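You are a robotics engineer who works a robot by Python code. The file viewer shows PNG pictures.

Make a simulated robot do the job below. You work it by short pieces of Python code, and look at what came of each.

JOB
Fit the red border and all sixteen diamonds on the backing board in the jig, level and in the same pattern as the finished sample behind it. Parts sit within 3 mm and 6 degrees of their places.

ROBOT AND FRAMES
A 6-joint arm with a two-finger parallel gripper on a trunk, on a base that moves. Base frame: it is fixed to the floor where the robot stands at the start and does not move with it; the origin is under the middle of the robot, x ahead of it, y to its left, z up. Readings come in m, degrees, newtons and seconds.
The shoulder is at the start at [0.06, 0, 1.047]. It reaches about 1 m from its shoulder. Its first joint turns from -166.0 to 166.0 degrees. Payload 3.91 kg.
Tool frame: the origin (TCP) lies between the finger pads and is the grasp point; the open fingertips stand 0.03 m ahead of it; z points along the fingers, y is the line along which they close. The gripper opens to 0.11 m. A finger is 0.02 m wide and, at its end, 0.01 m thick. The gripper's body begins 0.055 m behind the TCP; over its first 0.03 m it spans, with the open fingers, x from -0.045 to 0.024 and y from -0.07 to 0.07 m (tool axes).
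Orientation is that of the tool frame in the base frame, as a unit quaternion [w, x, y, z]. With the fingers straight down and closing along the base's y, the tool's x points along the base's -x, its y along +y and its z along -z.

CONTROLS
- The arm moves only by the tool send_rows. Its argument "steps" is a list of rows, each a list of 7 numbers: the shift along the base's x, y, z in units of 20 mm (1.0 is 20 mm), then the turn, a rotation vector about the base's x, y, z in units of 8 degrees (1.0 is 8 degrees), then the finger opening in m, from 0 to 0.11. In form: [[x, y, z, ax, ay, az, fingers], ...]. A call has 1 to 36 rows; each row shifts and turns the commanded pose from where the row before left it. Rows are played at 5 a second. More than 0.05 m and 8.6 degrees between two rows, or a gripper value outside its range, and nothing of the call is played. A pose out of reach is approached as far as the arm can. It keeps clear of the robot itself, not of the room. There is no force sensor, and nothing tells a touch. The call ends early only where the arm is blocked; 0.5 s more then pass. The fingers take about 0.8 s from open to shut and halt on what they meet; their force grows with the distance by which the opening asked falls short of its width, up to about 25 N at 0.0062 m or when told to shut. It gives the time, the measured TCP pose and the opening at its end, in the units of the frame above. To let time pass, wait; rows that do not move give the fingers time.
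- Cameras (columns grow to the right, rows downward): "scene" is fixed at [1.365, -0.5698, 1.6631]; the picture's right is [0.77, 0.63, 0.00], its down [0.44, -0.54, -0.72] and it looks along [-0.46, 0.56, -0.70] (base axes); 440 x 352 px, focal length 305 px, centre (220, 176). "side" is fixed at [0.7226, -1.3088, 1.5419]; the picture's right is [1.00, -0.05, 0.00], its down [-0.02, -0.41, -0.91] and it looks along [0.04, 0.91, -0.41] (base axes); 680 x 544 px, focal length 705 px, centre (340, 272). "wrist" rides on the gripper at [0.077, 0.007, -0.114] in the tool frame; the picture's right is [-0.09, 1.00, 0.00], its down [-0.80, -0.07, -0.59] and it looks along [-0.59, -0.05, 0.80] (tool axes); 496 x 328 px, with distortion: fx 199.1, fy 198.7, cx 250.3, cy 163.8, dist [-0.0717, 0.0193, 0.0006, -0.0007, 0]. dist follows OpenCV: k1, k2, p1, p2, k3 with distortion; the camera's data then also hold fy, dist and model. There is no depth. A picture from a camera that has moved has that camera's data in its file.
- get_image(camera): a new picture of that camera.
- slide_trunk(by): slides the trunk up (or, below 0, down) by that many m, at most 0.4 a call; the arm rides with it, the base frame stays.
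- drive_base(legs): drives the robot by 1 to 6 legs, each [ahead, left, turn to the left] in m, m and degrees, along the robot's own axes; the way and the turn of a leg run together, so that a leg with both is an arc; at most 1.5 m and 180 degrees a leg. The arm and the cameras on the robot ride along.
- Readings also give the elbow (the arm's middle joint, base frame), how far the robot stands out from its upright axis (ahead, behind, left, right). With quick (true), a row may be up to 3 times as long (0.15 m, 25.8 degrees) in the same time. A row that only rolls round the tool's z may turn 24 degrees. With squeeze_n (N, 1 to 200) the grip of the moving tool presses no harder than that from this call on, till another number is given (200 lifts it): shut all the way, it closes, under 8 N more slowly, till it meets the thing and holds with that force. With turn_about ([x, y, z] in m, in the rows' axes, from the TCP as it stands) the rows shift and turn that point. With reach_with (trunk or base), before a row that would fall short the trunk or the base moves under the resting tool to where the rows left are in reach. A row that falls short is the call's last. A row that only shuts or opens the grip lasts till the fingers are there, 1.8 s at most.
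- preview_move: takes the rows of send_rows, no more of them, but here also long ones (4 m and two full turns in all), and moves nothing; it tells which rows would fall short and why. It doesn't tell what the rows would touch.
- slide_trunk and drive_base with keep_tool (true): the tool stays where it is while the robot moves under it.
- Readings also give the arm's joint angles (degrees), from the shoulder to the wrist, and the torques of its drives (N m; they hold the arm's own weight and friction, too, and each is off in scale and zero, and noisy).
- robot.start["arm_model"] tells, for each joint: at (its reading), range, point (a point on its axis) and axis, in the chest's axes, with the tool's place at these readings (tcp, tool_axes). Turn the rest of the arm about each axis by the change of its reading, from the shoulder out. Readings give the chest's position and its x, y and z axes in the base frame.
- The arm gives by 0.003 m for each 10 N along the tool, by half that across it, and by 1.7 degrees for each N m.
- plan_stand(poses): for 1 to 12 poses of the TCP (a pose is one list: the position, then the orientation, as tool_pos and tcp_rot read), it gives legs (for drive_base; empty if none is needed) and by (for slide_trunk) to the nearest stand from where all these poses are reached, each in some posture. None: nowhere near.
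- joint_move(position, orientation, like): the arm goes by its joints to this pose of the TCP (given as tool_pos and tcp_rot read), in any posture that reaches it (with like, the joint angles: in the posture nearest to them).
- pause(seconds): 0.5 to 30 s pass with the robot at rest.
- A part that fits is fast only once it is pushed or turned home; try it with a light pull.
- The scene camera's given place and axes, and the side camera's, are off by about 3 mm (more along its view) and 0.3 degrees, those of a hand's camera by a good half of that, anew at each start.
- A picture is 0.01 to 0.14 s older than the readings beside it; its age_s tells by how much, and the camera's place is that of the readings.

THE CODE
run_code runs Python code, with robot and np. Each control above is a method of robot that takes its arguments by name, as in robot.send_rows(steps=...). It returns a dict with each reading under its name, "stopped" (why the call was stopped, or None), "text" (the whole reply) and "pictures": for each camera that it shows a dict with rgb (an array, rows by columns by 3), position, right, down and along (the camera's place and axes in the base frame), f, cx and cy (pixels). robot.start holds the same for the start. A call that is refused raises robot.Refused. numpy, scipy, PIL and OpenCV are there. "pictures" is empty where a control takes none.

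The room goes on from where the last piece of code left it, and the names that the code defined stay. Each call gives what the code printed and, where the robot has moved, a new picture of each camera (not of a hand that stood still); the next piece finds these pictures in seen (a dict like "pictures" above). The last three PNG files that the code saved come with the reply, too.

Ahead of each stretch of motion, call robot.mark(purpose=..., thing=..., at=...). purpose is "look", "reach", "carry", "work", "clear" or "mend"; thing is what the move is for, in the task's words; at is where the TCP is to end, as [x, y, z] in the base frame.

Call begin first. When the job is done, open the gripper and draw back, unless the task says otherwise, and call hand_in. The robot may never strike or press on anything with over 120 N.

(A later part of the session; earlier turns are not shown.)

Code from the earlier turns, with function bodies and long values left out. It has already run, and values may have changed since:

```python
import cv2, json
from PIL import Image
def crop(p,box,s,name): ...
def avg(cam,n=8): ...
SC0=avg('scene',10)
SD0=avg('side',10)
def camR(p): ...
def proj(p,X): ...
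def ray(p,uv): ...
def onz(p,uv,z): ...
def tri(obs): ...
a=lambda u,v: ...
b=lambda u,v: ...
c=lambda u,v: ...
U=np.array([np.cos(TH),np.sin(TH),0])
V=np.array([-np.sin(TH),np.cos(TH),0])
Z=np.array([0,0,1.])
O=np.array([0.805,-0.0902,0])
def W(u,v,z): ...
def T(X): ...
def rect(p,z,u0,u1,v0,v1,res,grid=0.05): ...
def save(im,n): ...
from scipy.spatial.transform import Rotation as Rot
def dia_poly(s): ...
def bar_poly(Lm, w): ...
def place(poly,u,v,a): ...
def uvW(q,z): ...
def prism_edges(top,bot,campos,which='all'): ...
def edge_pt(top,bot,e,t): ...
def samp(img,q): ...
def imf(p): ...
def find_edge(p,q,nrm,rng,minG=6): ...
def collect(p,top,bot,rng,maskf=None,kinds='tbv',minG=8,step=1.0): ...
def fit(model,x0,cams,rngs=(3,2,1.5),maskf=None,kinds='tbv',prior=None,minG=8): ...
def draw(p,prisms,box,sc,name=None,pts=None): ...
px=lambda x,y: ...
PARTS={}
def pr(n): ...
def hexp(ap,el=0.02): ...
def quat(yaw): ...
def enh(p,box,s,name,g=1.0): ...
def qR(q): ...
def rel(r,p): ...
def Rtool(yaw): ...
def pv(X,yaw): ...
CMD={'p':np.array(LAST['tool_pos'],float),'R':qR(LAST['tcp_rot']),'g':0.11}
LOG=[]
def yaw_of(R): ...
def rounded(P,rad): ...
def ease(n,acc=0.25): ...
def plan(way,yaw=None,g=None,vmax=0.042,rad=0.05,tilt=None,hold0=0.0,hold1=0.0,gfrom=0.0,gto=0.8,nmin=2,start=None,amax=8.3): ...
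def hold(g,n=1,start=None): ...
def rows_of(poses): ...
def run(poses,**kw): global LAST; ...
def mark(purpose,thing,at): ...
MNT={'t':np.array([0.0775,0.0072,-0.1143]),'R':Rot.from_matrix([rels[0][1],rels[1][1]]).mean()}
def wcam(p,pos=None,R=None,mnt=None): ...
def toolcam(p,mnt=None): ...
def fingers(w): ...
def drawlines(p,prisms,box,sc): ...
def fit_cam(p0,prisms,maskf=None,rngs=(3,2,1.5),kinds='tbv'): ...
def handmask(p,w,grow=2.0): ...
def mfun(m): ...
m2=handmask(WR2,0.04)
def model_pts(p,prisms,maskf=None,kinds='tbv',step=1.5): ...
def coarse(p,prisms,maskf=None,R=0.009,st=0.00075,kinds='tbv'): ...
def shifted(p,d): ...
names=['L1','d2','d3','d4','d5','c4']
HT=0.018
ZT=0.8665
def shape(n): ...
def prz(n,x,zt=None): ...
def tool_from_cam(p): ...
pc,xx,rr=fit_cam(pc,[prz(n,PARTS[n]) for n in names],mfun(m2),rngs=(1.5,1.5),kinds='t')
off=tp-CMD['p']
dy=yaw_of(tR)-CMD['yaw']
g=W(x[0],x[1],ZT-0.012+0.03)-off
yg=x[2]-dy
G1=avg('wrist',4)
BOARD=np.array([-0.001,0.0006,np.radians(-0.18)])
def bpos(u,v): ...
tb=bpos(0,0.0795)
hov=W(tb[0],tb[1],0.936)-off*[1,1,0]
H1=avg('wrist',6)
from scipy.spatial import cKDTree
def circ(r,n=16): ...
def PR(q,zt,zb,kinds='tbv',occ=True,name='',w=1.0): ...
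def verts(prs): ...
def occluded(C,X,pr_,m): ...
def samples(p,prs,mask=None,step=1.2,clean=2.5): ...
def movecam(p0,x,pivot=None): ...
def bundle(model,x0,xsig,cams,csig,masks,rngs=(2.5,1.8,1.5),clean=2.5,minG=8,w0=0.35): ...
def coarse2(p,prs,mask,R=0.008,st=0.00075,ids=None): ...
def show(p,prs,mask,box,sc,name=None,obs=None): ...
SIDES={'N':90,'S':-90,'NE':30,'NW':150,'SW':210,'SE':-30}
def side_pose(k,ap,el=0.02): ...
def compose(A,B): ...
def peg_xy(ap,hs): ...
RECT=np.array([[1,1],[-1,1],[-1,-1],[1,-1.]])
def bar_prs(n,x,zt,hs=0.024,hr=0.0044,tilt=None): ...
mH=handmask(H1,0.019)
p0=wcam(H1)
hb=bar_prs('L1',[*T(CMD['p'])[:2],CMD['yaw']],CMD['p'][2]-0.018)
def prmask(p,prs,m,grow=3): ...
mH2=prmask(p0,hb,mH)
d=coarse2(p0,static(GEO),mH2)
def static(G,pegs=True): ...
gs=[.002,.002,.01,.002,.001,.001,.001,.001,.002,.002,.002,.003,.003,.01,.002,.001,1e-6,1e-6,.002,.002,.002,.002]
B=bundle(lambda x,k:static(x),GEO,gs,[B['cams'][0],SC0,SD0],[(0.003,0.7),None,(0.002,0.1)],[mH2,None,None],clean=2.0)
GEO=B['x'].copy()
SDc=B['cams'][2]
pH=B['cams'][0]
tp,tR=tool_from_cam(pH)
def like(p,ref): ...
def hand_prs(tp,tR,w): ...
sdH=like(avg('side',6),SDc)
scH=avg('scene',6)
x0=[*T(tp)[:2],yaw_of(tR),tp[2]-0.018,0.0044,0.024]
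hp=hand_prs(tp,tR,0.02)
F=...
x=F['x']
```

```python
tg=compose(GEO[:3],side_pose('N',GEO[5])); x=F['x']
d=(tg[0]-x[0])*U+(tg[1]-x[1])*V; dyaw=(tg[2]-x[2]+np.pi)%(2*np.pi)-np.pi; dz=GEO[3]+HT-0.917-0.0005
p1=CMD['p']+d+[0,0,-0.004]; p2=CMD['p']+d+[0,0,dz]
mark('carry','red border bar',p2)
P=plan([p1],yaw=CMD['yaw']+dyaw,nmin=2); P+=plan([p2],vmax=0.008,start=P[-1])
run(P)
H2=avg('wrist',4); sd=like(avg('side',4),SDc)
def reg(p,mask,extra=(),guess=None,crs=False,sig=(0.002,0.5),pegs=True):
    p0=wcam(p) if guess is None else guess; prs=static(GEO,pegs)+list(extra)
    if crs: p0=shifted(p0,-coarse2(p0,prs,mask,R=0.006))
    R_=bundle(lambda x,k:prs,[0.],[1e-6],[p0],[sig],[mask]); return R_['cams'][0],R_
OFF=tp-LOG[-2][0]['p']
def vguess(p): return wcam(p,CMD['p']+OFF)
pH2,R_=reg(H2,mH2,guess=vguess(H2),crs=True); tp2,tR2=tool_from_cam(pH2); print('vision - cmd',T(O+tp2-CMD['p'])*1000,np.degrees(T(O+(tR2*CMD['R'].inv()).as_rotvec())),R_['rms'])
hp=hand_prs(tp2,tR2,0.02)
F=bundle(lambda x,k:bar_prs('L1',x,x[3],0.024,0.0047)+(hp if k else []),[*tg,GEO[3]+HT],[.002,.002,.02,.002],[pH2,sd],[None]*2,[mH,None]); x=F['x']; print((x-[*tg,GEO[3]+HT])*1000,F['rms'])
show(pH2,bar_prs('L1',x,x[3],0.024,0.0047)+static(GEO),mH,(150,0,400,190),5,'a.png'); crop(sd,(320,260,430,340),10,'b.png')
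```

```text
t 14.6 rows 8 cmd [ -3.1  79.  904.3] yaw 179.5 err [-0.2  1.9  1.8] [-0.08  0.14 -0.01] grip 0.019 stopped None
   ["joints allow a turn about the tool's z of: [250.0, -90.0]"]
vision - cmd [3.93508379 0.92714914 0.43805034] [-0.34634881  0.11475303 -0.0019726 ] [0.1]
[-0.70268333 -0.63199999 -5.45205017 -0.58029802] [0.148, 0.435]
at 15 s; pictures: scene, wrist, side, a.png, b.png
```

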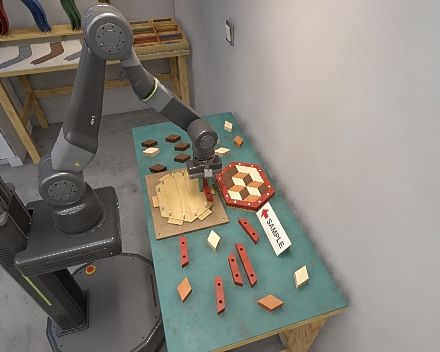

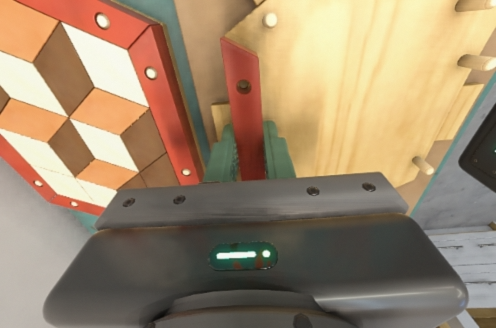

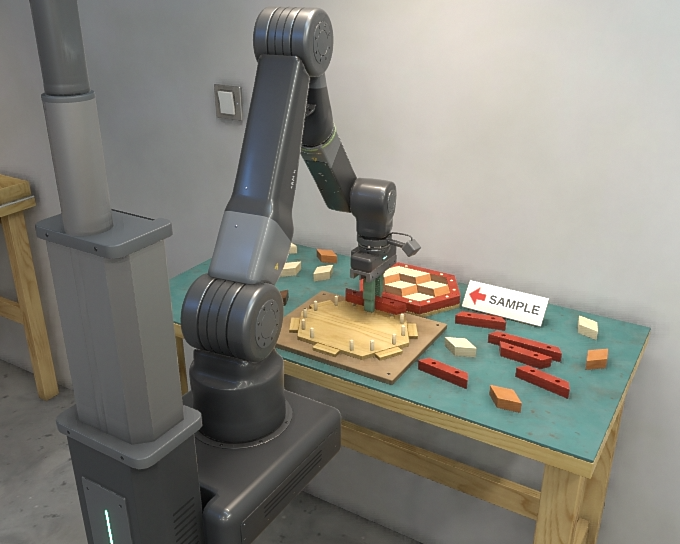

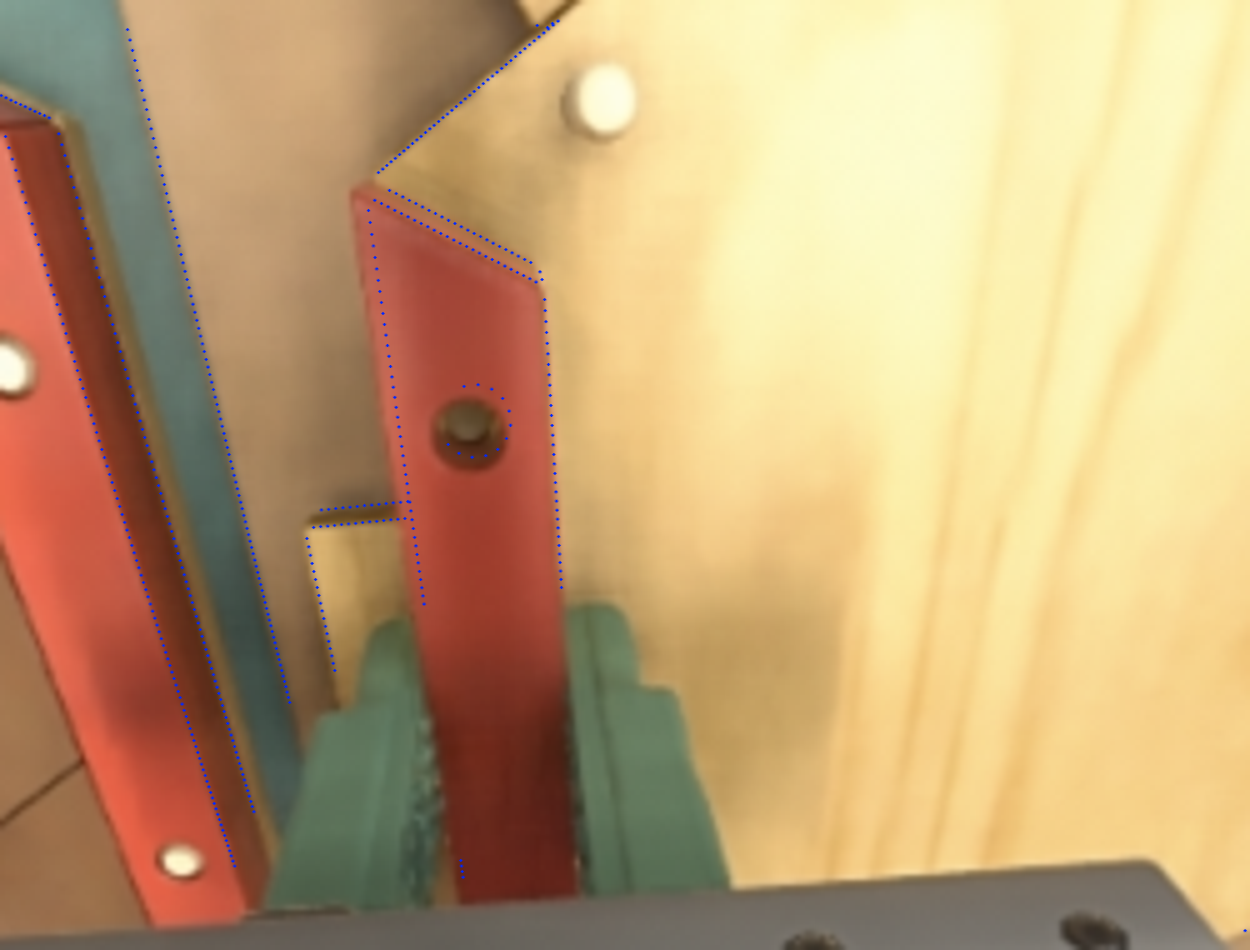

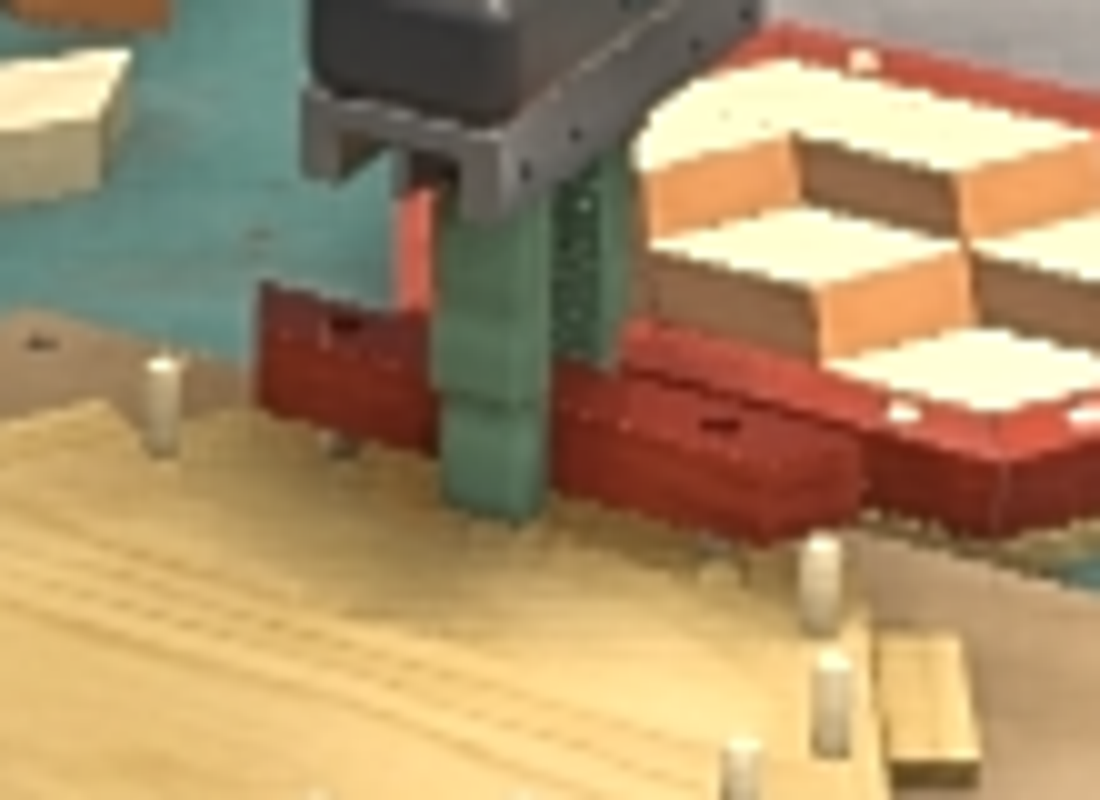

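```python
for c_,r_ in LOG: print(r_['joint angles'],r_['joint torques'],r_['chest position'],r_['grip_width'])
F=bundle(lambda x,k:bar_prs('L1',x,x[3],0.024,0.0047)+(hp if k else []),[*tg,GEO[3]+HT+0.009],[.002,.002,.02,.003],[pH2,sd],[None]*2,[mH,None]); x=F['x']; print((x-[*tg,GEO[3]+HT])*1000,F['rms'], 'tips above board',(tp2[2]-0.03-GEO[3])*1000)
show(pH2,bar_prs('L1',x,x[3],0.024,0.0047)+static(GEO),mH,(200,20,300,190),7,'a.png'); show(sd,bar_prs('L1',x,x[3],0.024,0.0047)+static(GEO)+hp,None,(335,275,415,330),16,'b.png');
```

```text
[-55.8, 44.7, 0.0, 83.0, 0.0, 52.1, 56.8] [-0.77, -23.47, 1.39, -5.27, -0.69, -0.06, -0.05] [0.5706, -0.417, 1.0473] 0.0399
[-55.9, 48.8, 0.0, 82.5, 0.0, 48.7, 57.0] [-0.57, -24.32, 1.28, -5.13, -0.68, 0.04, -0.07] [0.5705, -0.4168, 1.0473] 0.019
[-8.4, 34.3, 0.0, 100.0, 0.1, 45.8, -81.9] [-0.56, -19.01, 1.35, -4.95, -0.65, 0.05, -0.04] [0.5719, -0.4174, 1.0475] 0.019
[-7.9, 37.6, 0.0, 101.9, 0.1, 40.4, -82.1] [-0.3, -18.47, 1.35, -2.42, -0.39, 0.92, 0.01] [0.5721, -0.4182, 1.0467] 0.019
[ 0.77658942 -0.38625998 -3.62209469 10.38503191] [0.143, 0.137] tips above board 6.938050342212065
at 15 s; pictures: a.png, b.png
```

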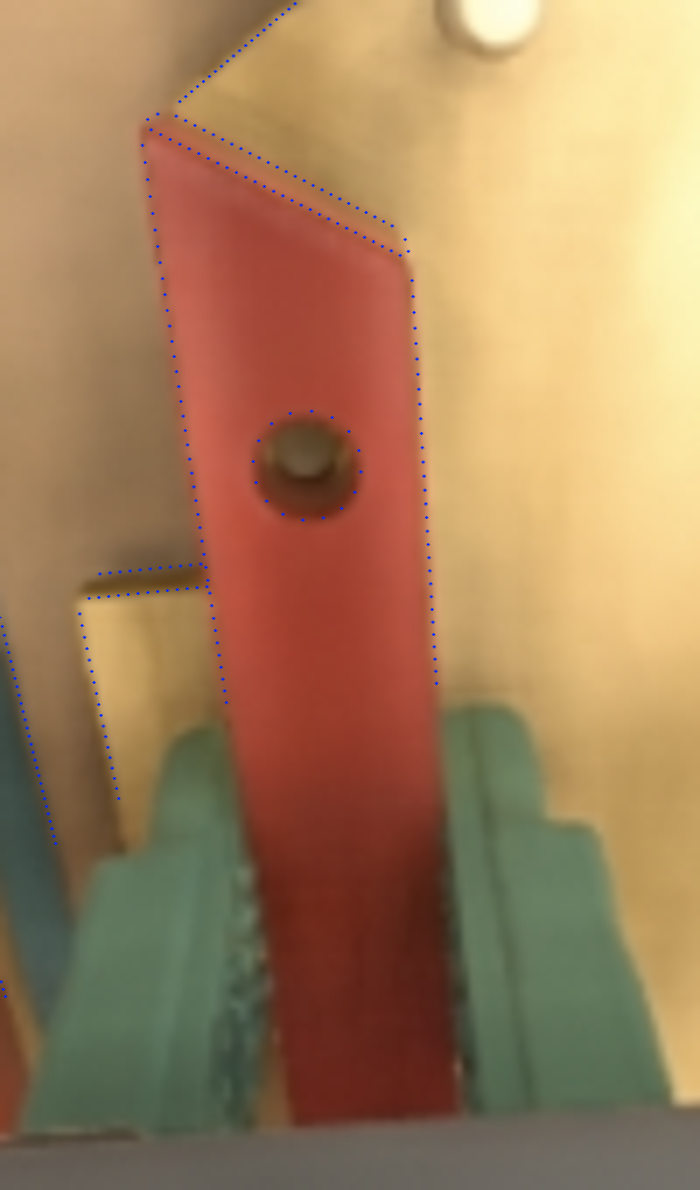

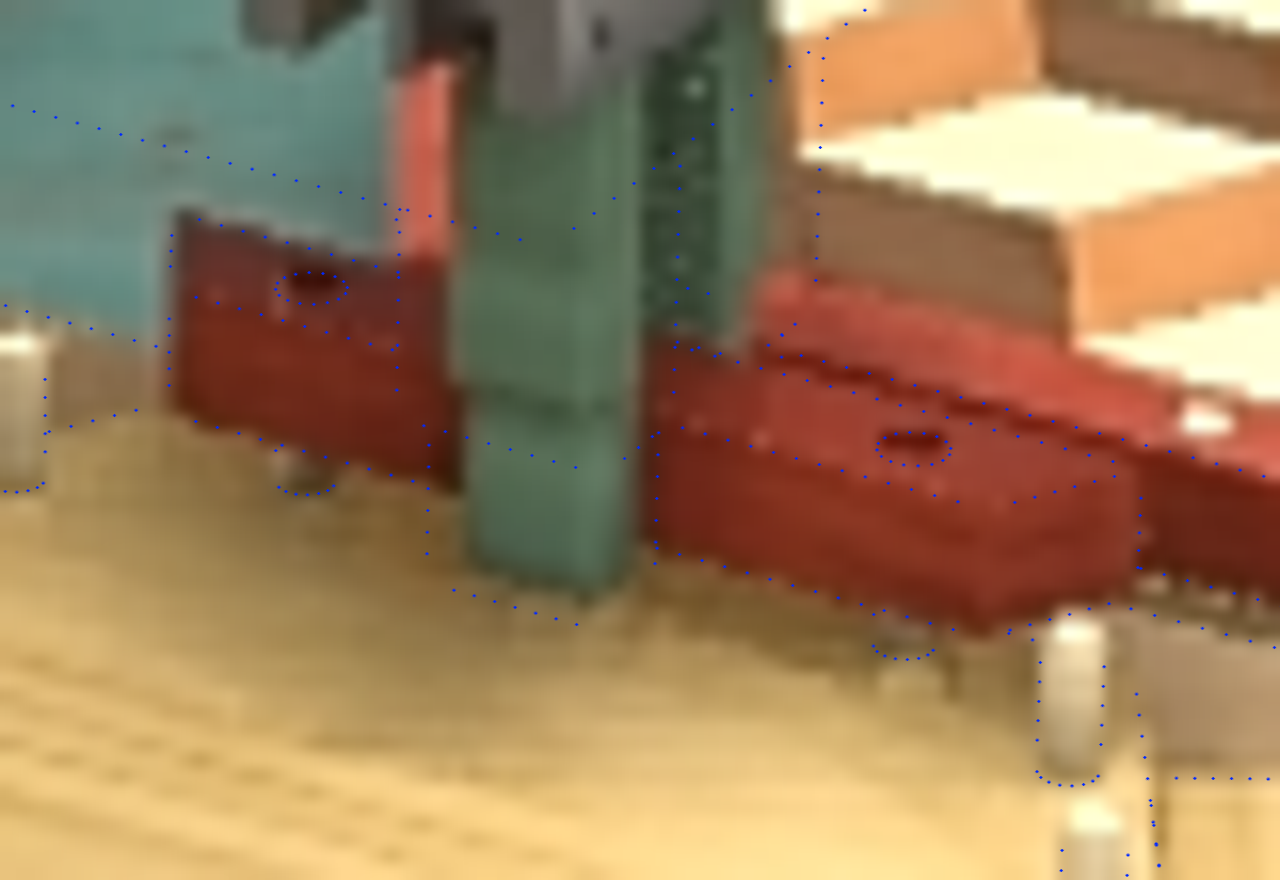

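```python
p2=CMD['p']-0.0007*U+0.0005*V+[0,0,-0.005]
mark('work','red border bar',p2)
r=run(plan([p2],yaw=CMD['yaw']+0.003,nmin=3)); print(r['joint torques'])
def bar_state(n,k,zguess,extra=(),w=0.019):
    global OFF
    H=avg('wrist',4); sd=like(avg('side',4),SDc); m0=handmask(H,w); tg=compose(GEO[:3],side_pose(k,GEO[5]))
    g=vguess(H); m=prmask(g,bar_prs(n,tg,GEO[3]+HT+zguess),m0)
    p,R_=reg(H,m,extra,guess=g,crs=True); tp,tR=tool_from_cam(p); OFF=tp-CMD['p']
    print('vision - cmd',(T(O+OFF)*1000).round(2),np.degrees(T(O+(tR*CMD['R'].inv()).as_rotvec())).round(2),R_['rms'],'tips above board %.1f'%((tp[2]-0.03-GEO[3])*1000))
    hp=hand_prs(tp,tR,w); best=None
    for dz in np.atleast_1d(zguess)+np.array([-0.004,0,0.004]):
        F=bundle(lambda x,k:bar_prs(n,x,x[3],0.024,0.0047)+(hp if k else []),[*tg,GEO[3]+HT+dz],[.002,.002,.02,.003],[p,sd],[None]*2,[m0,None])
        sc=sum((o['w']*(np.abs(o['r'])<0.4)).sum() for o in F['obs'])
        if best is None or sc>best[0]: best=(sc,F)
    F=best[1]; x=F['x']; print('bar - target',((x-[*tg,GEO[3]+HT])*1000).round(2),F['rms'])
    return p,sd,x,hp,m0
p,sd,x,hp,m0=bar_state('L1','N',0.007)
show(p,bar_prs('L1',x,x[3],0.024,0.0047)+static(GEO),m0,(200,20,300,190),7,'a.png'); show(sd,bar_prs('L1',x,x[3],0.024,0.0047)+static(GEO)+hp,None,(335,275,415,330),16,'b.png');
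```

```text
t 15.4 rows 3 cmd [ -3.8  79.5 899.3] yaw 179.6 err [1.1 2.9 2.4] [ 0.03  0.11 -0.19] grip 0.019 stopped None
   ["joints allow a turn about the tool's z of: [250.0, -90.0]"]
[-0.32, -17.64, 1.26, -1.81, -0.37, 0.88, 0.0]
vision - cmd [4.63 0.41 1.55] [-0.28  0.12 -0.19] [0.113] tips above board 3.1
bar - target [ 0.73 -0.36 -4.77  6.46] [0.134, 0.203]
at 15 s; pictures: scene, wrist, side, a.png, b.png
```

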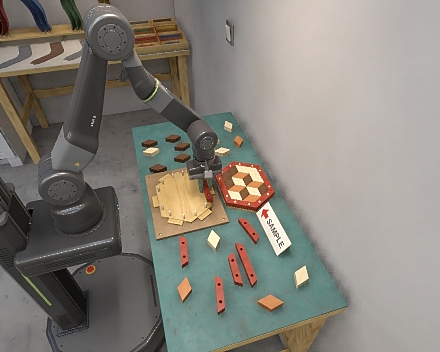

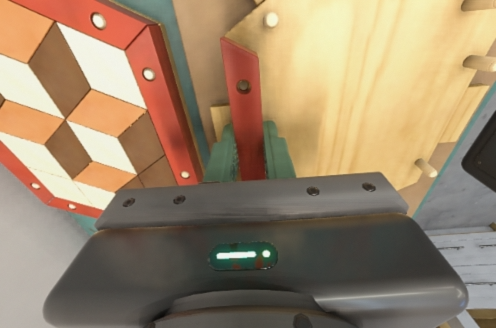

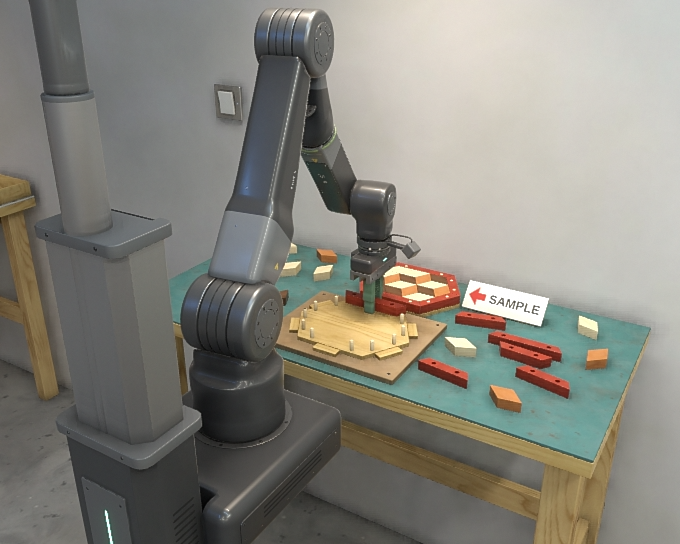

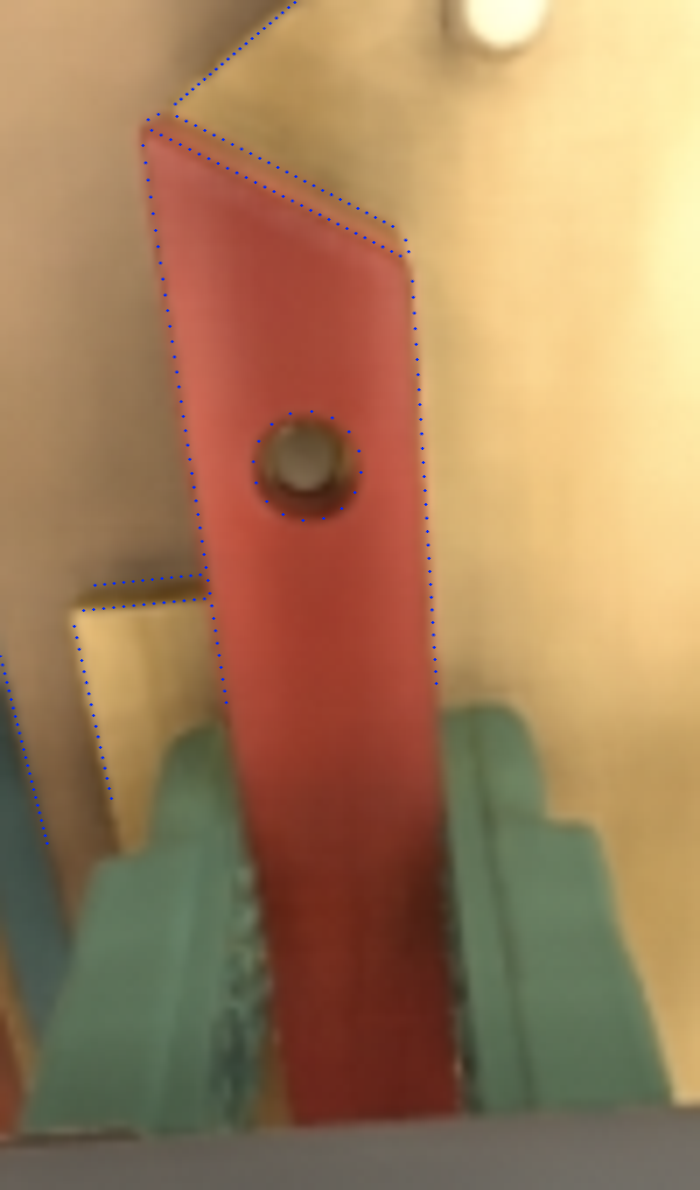

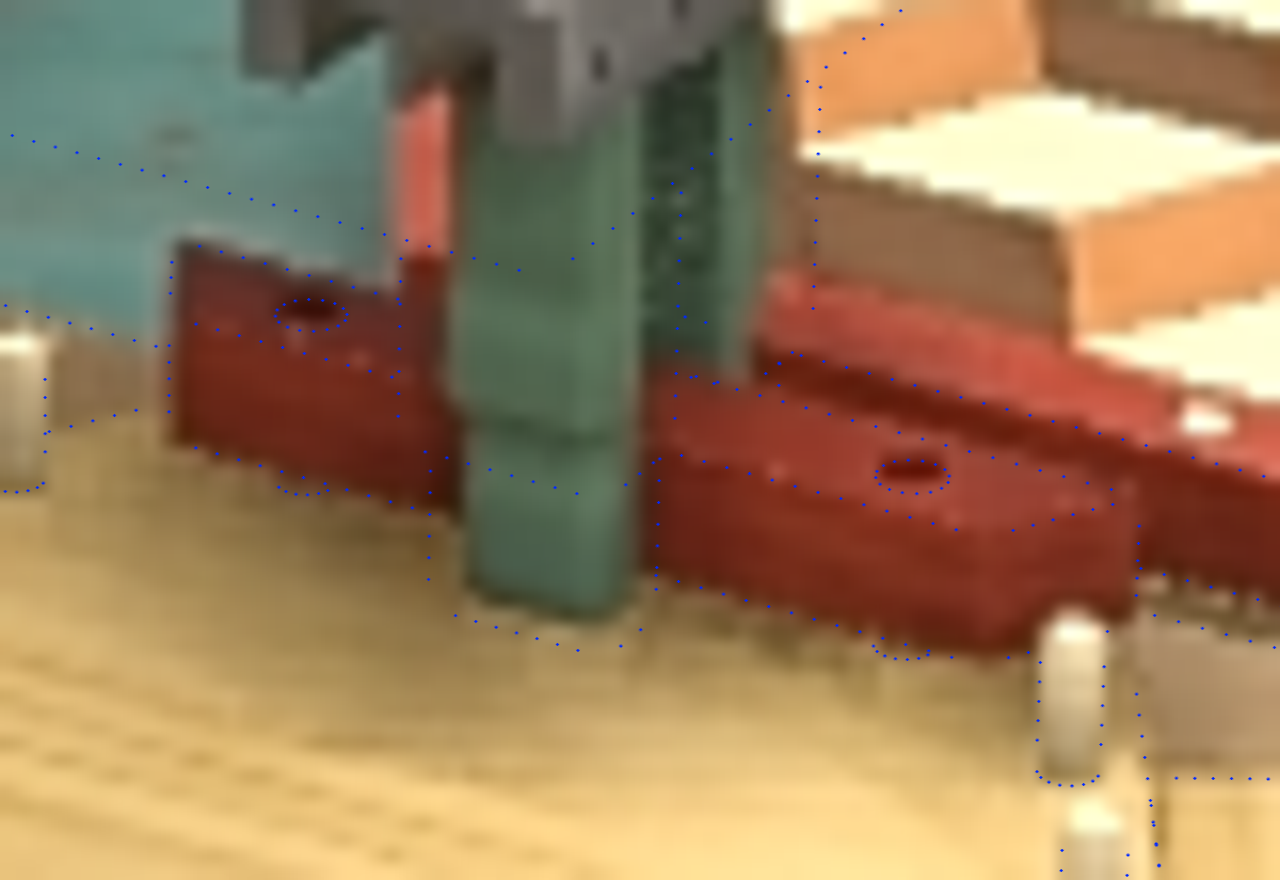

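```python
base=CMD['p']+0.0017*U-0.0010*V
up=base+[0,0,0.0120]; dn=up+[0,0,-0.0065-0.004]
mark('work','red border bar',dn)
P=hold(0.027,1); P+=plan([up],yaw=CMD['yaw']-0.004,start=P[-1],nmin=2); P+=hold(0.0,1,P[-1]); P+=plan([dn],start=P[-1],vmax=0.004)
r=run(P); print(r['joint torques'])
p,sd,x,hp,m0=bar_state('L1','N',0.001)
show(p,bar_prs('L1',x,x[3],0.024,0.0047)+static(GEO),m0,(200,0,300,170),7,'a.png'); show(sd,bar_prs('L1',x,x[3],0.024,0.0047)+static(GEO)+hp,None,(335,275,415,330),16,'b.png');
```

```text
t 18.2 rows 8 cmd [ -2.1  78.5 900.8] yaw 179.4 err [0.5 4.  9.6] [ 0.29 -0.21  0.15] grip 0.0192 stopped None
   ["joints allow a turn about the tool's z of: [250.0, -90.0]"]
[-1.41, -10.55, 1.43, 0.77, 0.91, 0.81, -0.09]
vision - cmd [3.99 1.53 8.33] [ 0.04 -0.02  0.15] [0.09] tips above board 11.3
bar - target [ 0.74 -0.16  1.    0.46] [0.156, 0.193]
at 18 s; pictures: scene, wrist, side, a.png, b.png
```

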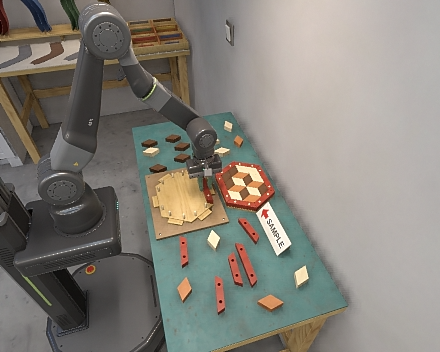

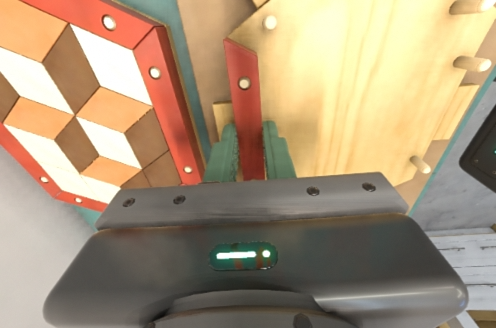

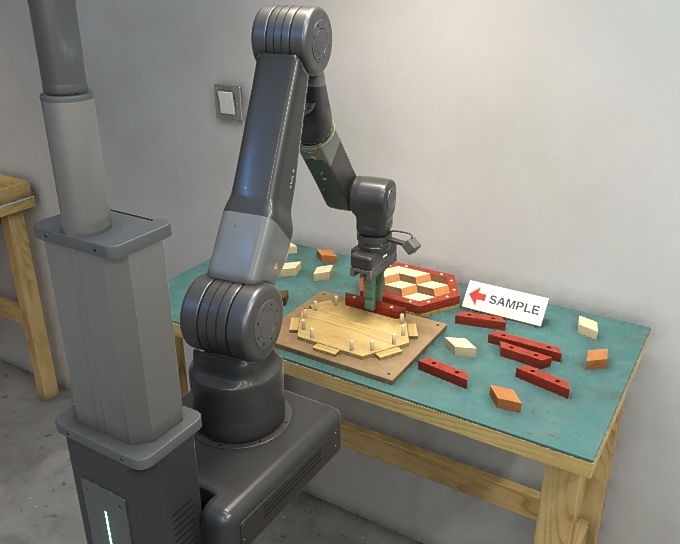

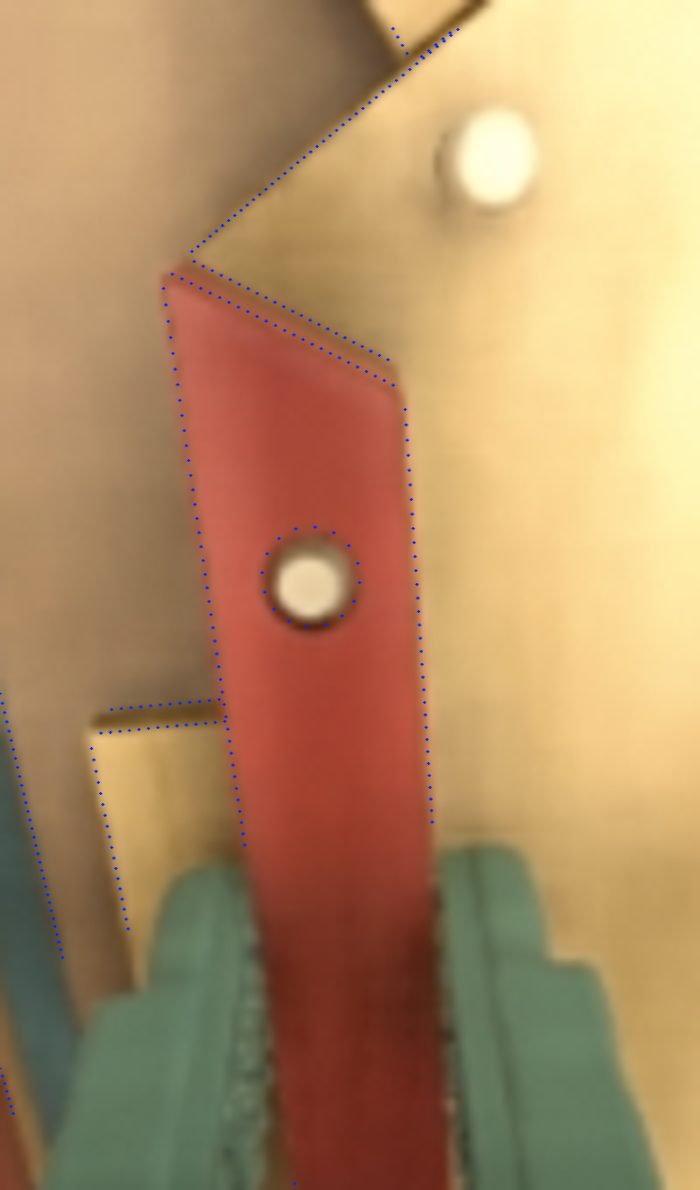

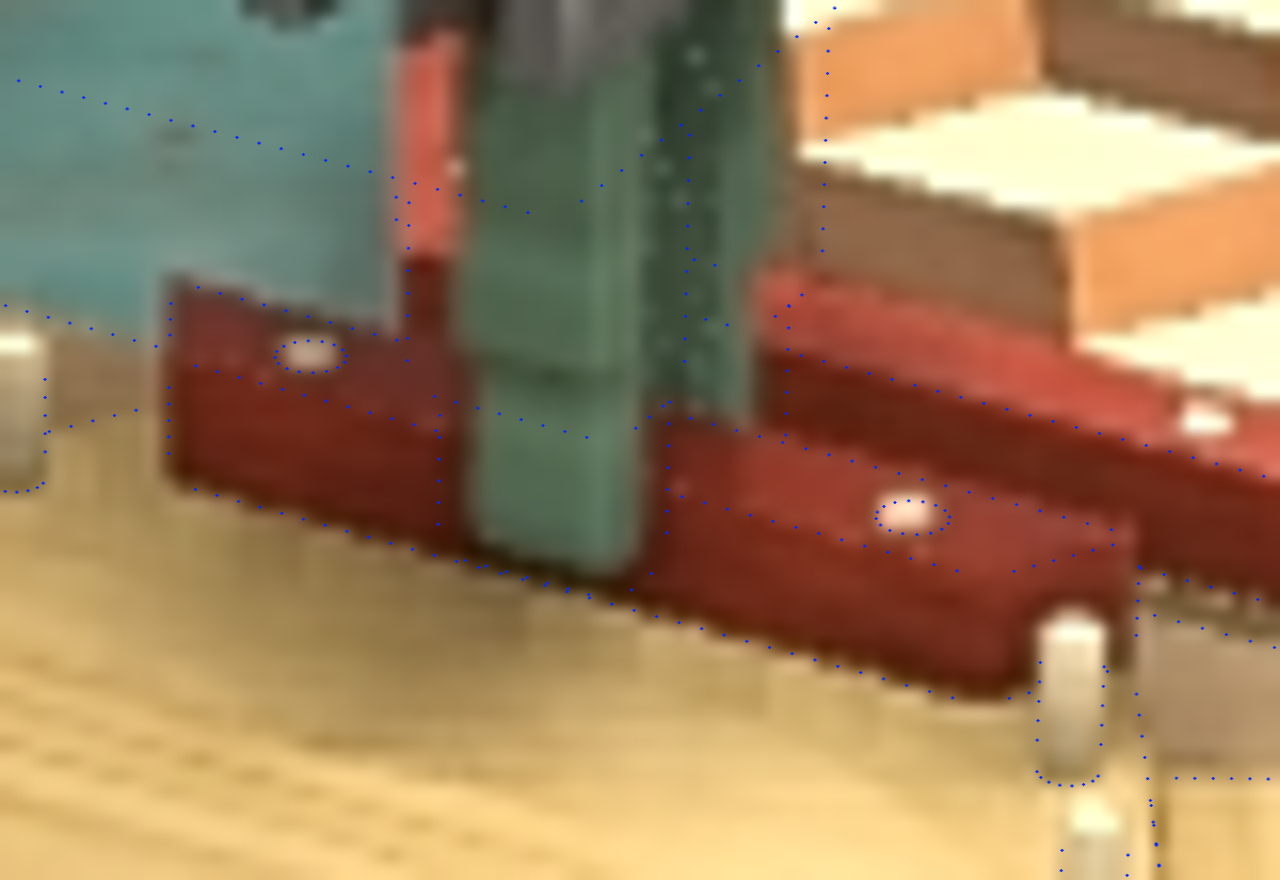

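```python
Z0=CMD['p'][2]
up=CMD['p']+[0,0,0.0074+0.002]
mark('work','red border bar',up)
r=run(plan([up],nmin=3)); print(r['joint torques'])
p,sd,x,hp,m0=bar_state('L1','N',0.001)
show(p,bar_prs('L1',x,x[3],0.024,0.0047)+static(GEO),m0,(200,0,300,170),7,'a.png'); show(sd,bar_prs('L1',x,x[3],0.024,0.0047)+static(GEO)+hp,None,(335,275,415,330),16,'b.png');
```

```text
t 19.1 rows 3 cmd [ -2.1  78.5 910.2] yaw 179.4 err [0.4 3.6 1.3] [ 0.33 -0.1   0.15] grip 0.0191 stopped None
   ["joints allow a turn about the tool's z of: [250.0, -90.0]"]
[-0.59, -19.07, 1.43, -1.69, -0.24, 1.25, -0.04]
vision - cmd [ 3.68 -1.27  6.67] [ 0.13 -0.09  0.18] [0.47] tips above board 19.1
bar - target [ 0.14 -2.86 -0.7   3.59] [0.352, 0.24]
at 19 s; pictures: scene, wrist, side, a.png, b.png
```

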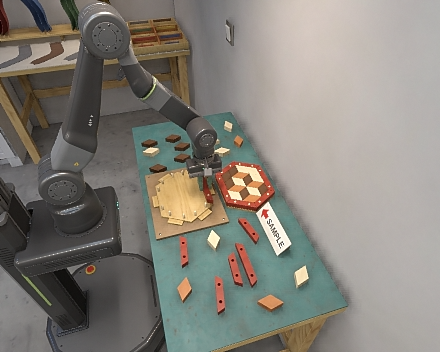

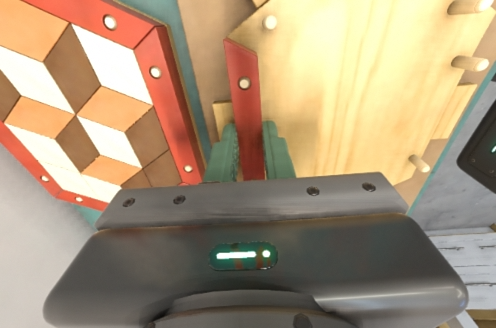

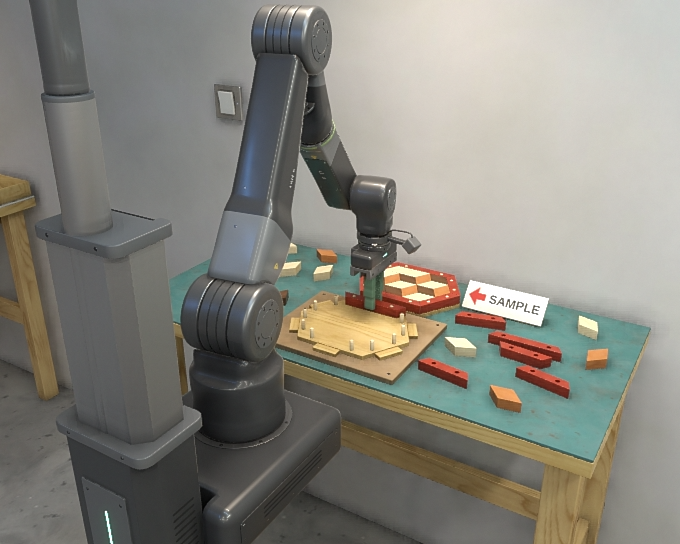

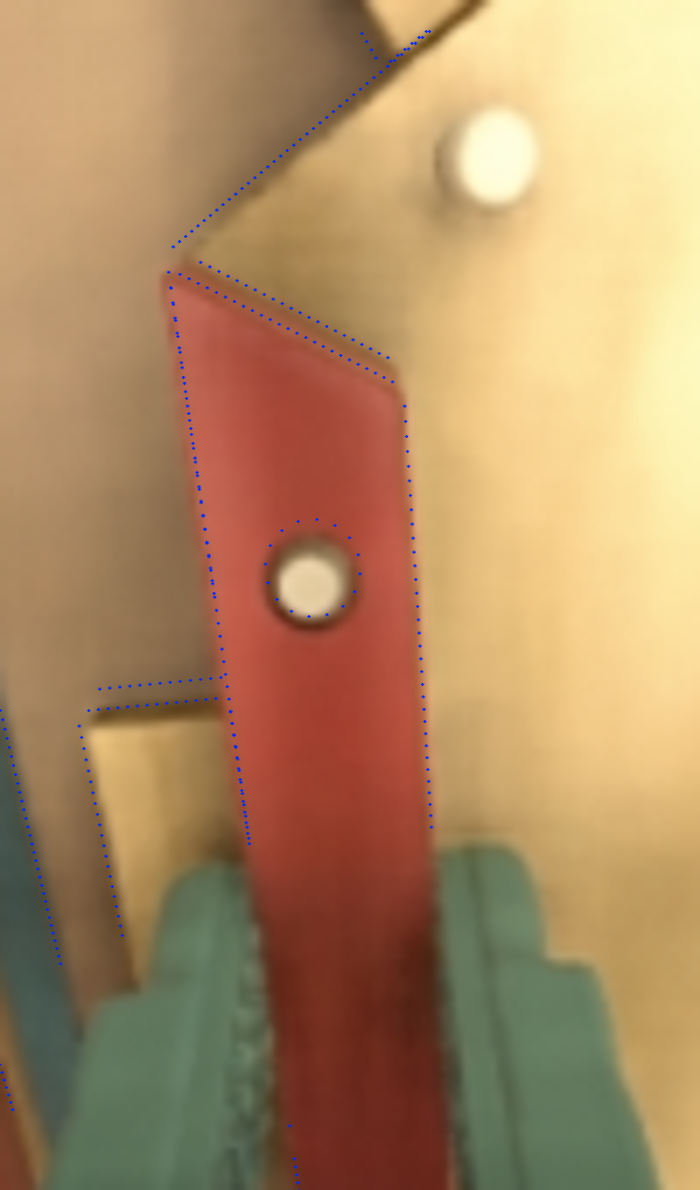

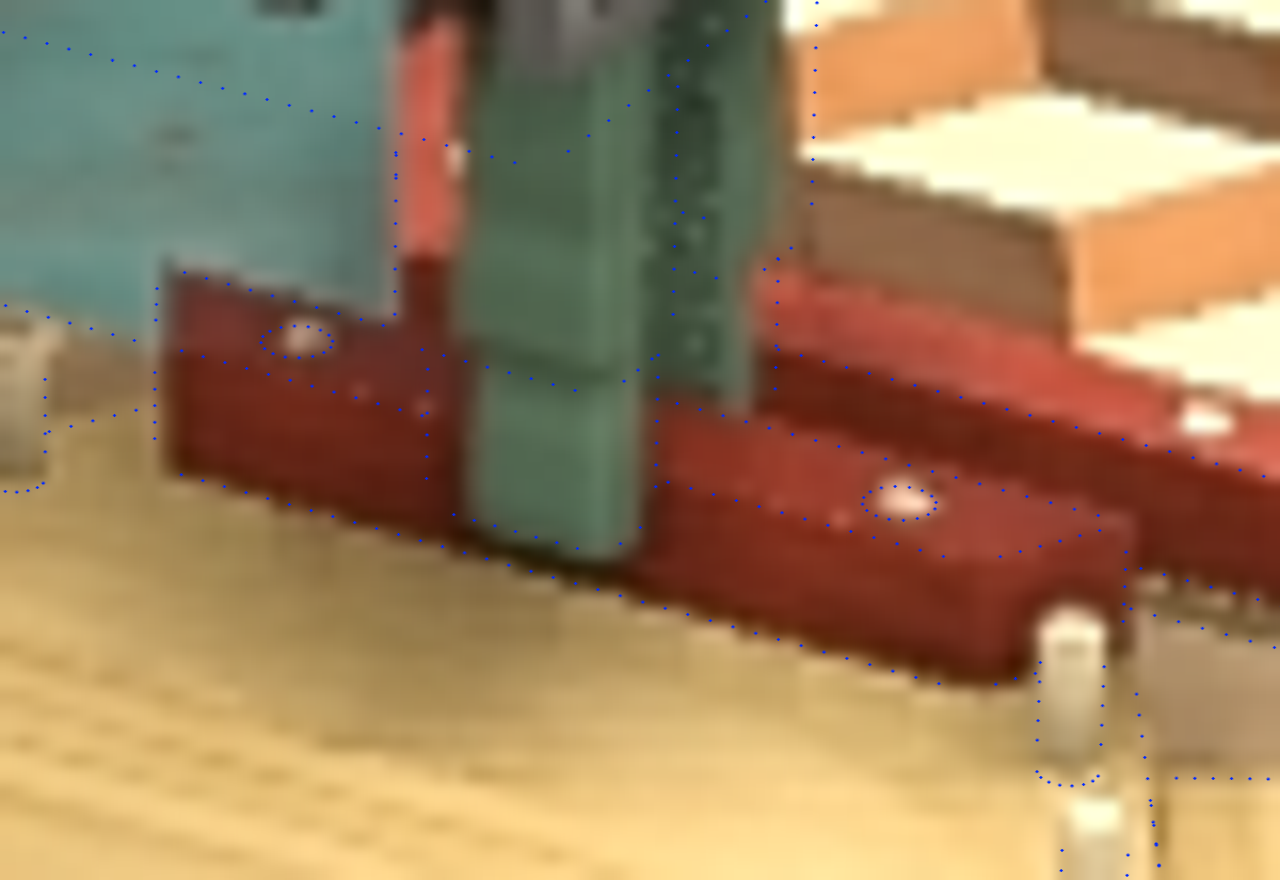

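```python
OFF=0.003*U+0.0014*V+0.001*Z
dn=CMD['p']+[0,0,-0.0035]
mark('clear','red border bar',dn+[0,0,0.02])
P=plan([dn],nmin=2); P+=hold(0.029,1,P[-1]); run(P)
x=PARTS['L2']; hov=W(x[0],x[1],0.922)-OFF
mark('reach','red border bar',hov)
run(plan([dn+[0,0,0.045],hov+[0,0,0.03],hov],yaw=np.pi+x[2],g=0.029,hold0=0.02,rad=0.04))
LOOSE=set(PARTS)-{'L1'}
def loose_prs(n,x,zt):
    return bar_prs(n,x,zt,0.024,0.0047) if n[0] in 'LS' else [PR(place(shape(n),*x[:3]),zt,zt-HT,kinds='t',name=n)]
SIGN=PR(np.array([[0.315,0.27],[0.135,0.27],[0.135,0.215],[0.315,0.215]]),0.9,0.848,kinds='',name='sign')
def locate(n,img=None,w=None,view=True,R=0.007):
    """pose of loose part n in the commanded frame, from the hand camera"""
    H=img or avg('wrist',5); w=CMD['g'] if w is None else w; m=handmask(H,w); g=vguess(H)
    near=[k for k in LOOSE if np.linalg.norm(PARTS[k][:2]-PARTS[n][:2])<0.2]; near.sort(key=lambda k:k!=n)
    def model(x,k=0):
        out=[]
        for i,k in enumerate(near): out+=loose_prs(k,x[3*i:3*i+3],ZT)
        return out+[SIGN,PR(place(RECT*[GEO[9],GEO[10]],*GEO[:3]),GEO[8],0.8485,kinds=''),PR(place(hexp(0.09),*GEO[:3]),0.886,0.85,kinds='')]
    x0=np.concatenate([PARTS[k][:3] for k in near])
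    g=shifted(g,-coarse2(g,model(x0),m,R=R))
    F=bundle(model,x0,[0.0004,0.0004,0.015]*len(near),[g],[(0.002,0.3)],[m])
    p=F['cams'][0]; tp,tR=tool_from_cam(p); off=tp-CMD['p']; x=F['x'][:3]; dy=(yaw_of(tR)-CMD['yaw']+np.pi)%(2*np.pi)-np.pi
    print(n,'vision - cmd',(T(O+off)*1000).round(2),np.degrees(T(O+(tR*CMD['R'].inv()).as_rotvec())).round(2),F['rms'],'part moved',((x-PARTS[n][:3])*[1000,1000,57.3]).round(2),'n',len(F['obs'][0]['r']),'sdz %.2f'%(F['sd'][len(x0)+2]*1000))
    if view: show(p,model(F['x']),m,(60,0,440,200),4,'a.png')
    return dict(c=W(x[0],x[1],ZT)-off,ang=x[2]-dy,off=off,cam=p,x=x,F=F,img=H,st=dict(CMD))
LC=locate('L2')
sd=like(avg('side',4),SDc); show(sd,static(GEO)+bar_prs('L1',compose(GEO[:3],side_pose('N',GEO[5])),GEO[3]+HT),None,(275,275,430,375),9,'b.png');
```

```text
t 20.2 rows 3 cmd [ -2.1  78.5 906.7] yaw 179.4 err [1.  1.1 0.7] [0.03 0.11 0.15] grip 0.029 stopped None
   ["joints allow a turn about the tool's z of: [250.0, -90.0]"]
t 23.5 rows 11 cmd [306.3 118.8 921. ] yaw 179.9 err [0.4 0.8 1.7] [ 0.03  0.11 -0.31] grip 0.029 stopped None
   ["joints allow a turn about the tool's z of: [290.0, -50.0]"]
L2 vision - cmd [3.66 1.15 0.82] [-0.45  0.07 -0.21] [0.131] part moved [ 0.03  0.2  -0.1 ] n 1127 sdz 0.25
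at 24 s; pictures: scene, wrist, side, a.png, b.png
```

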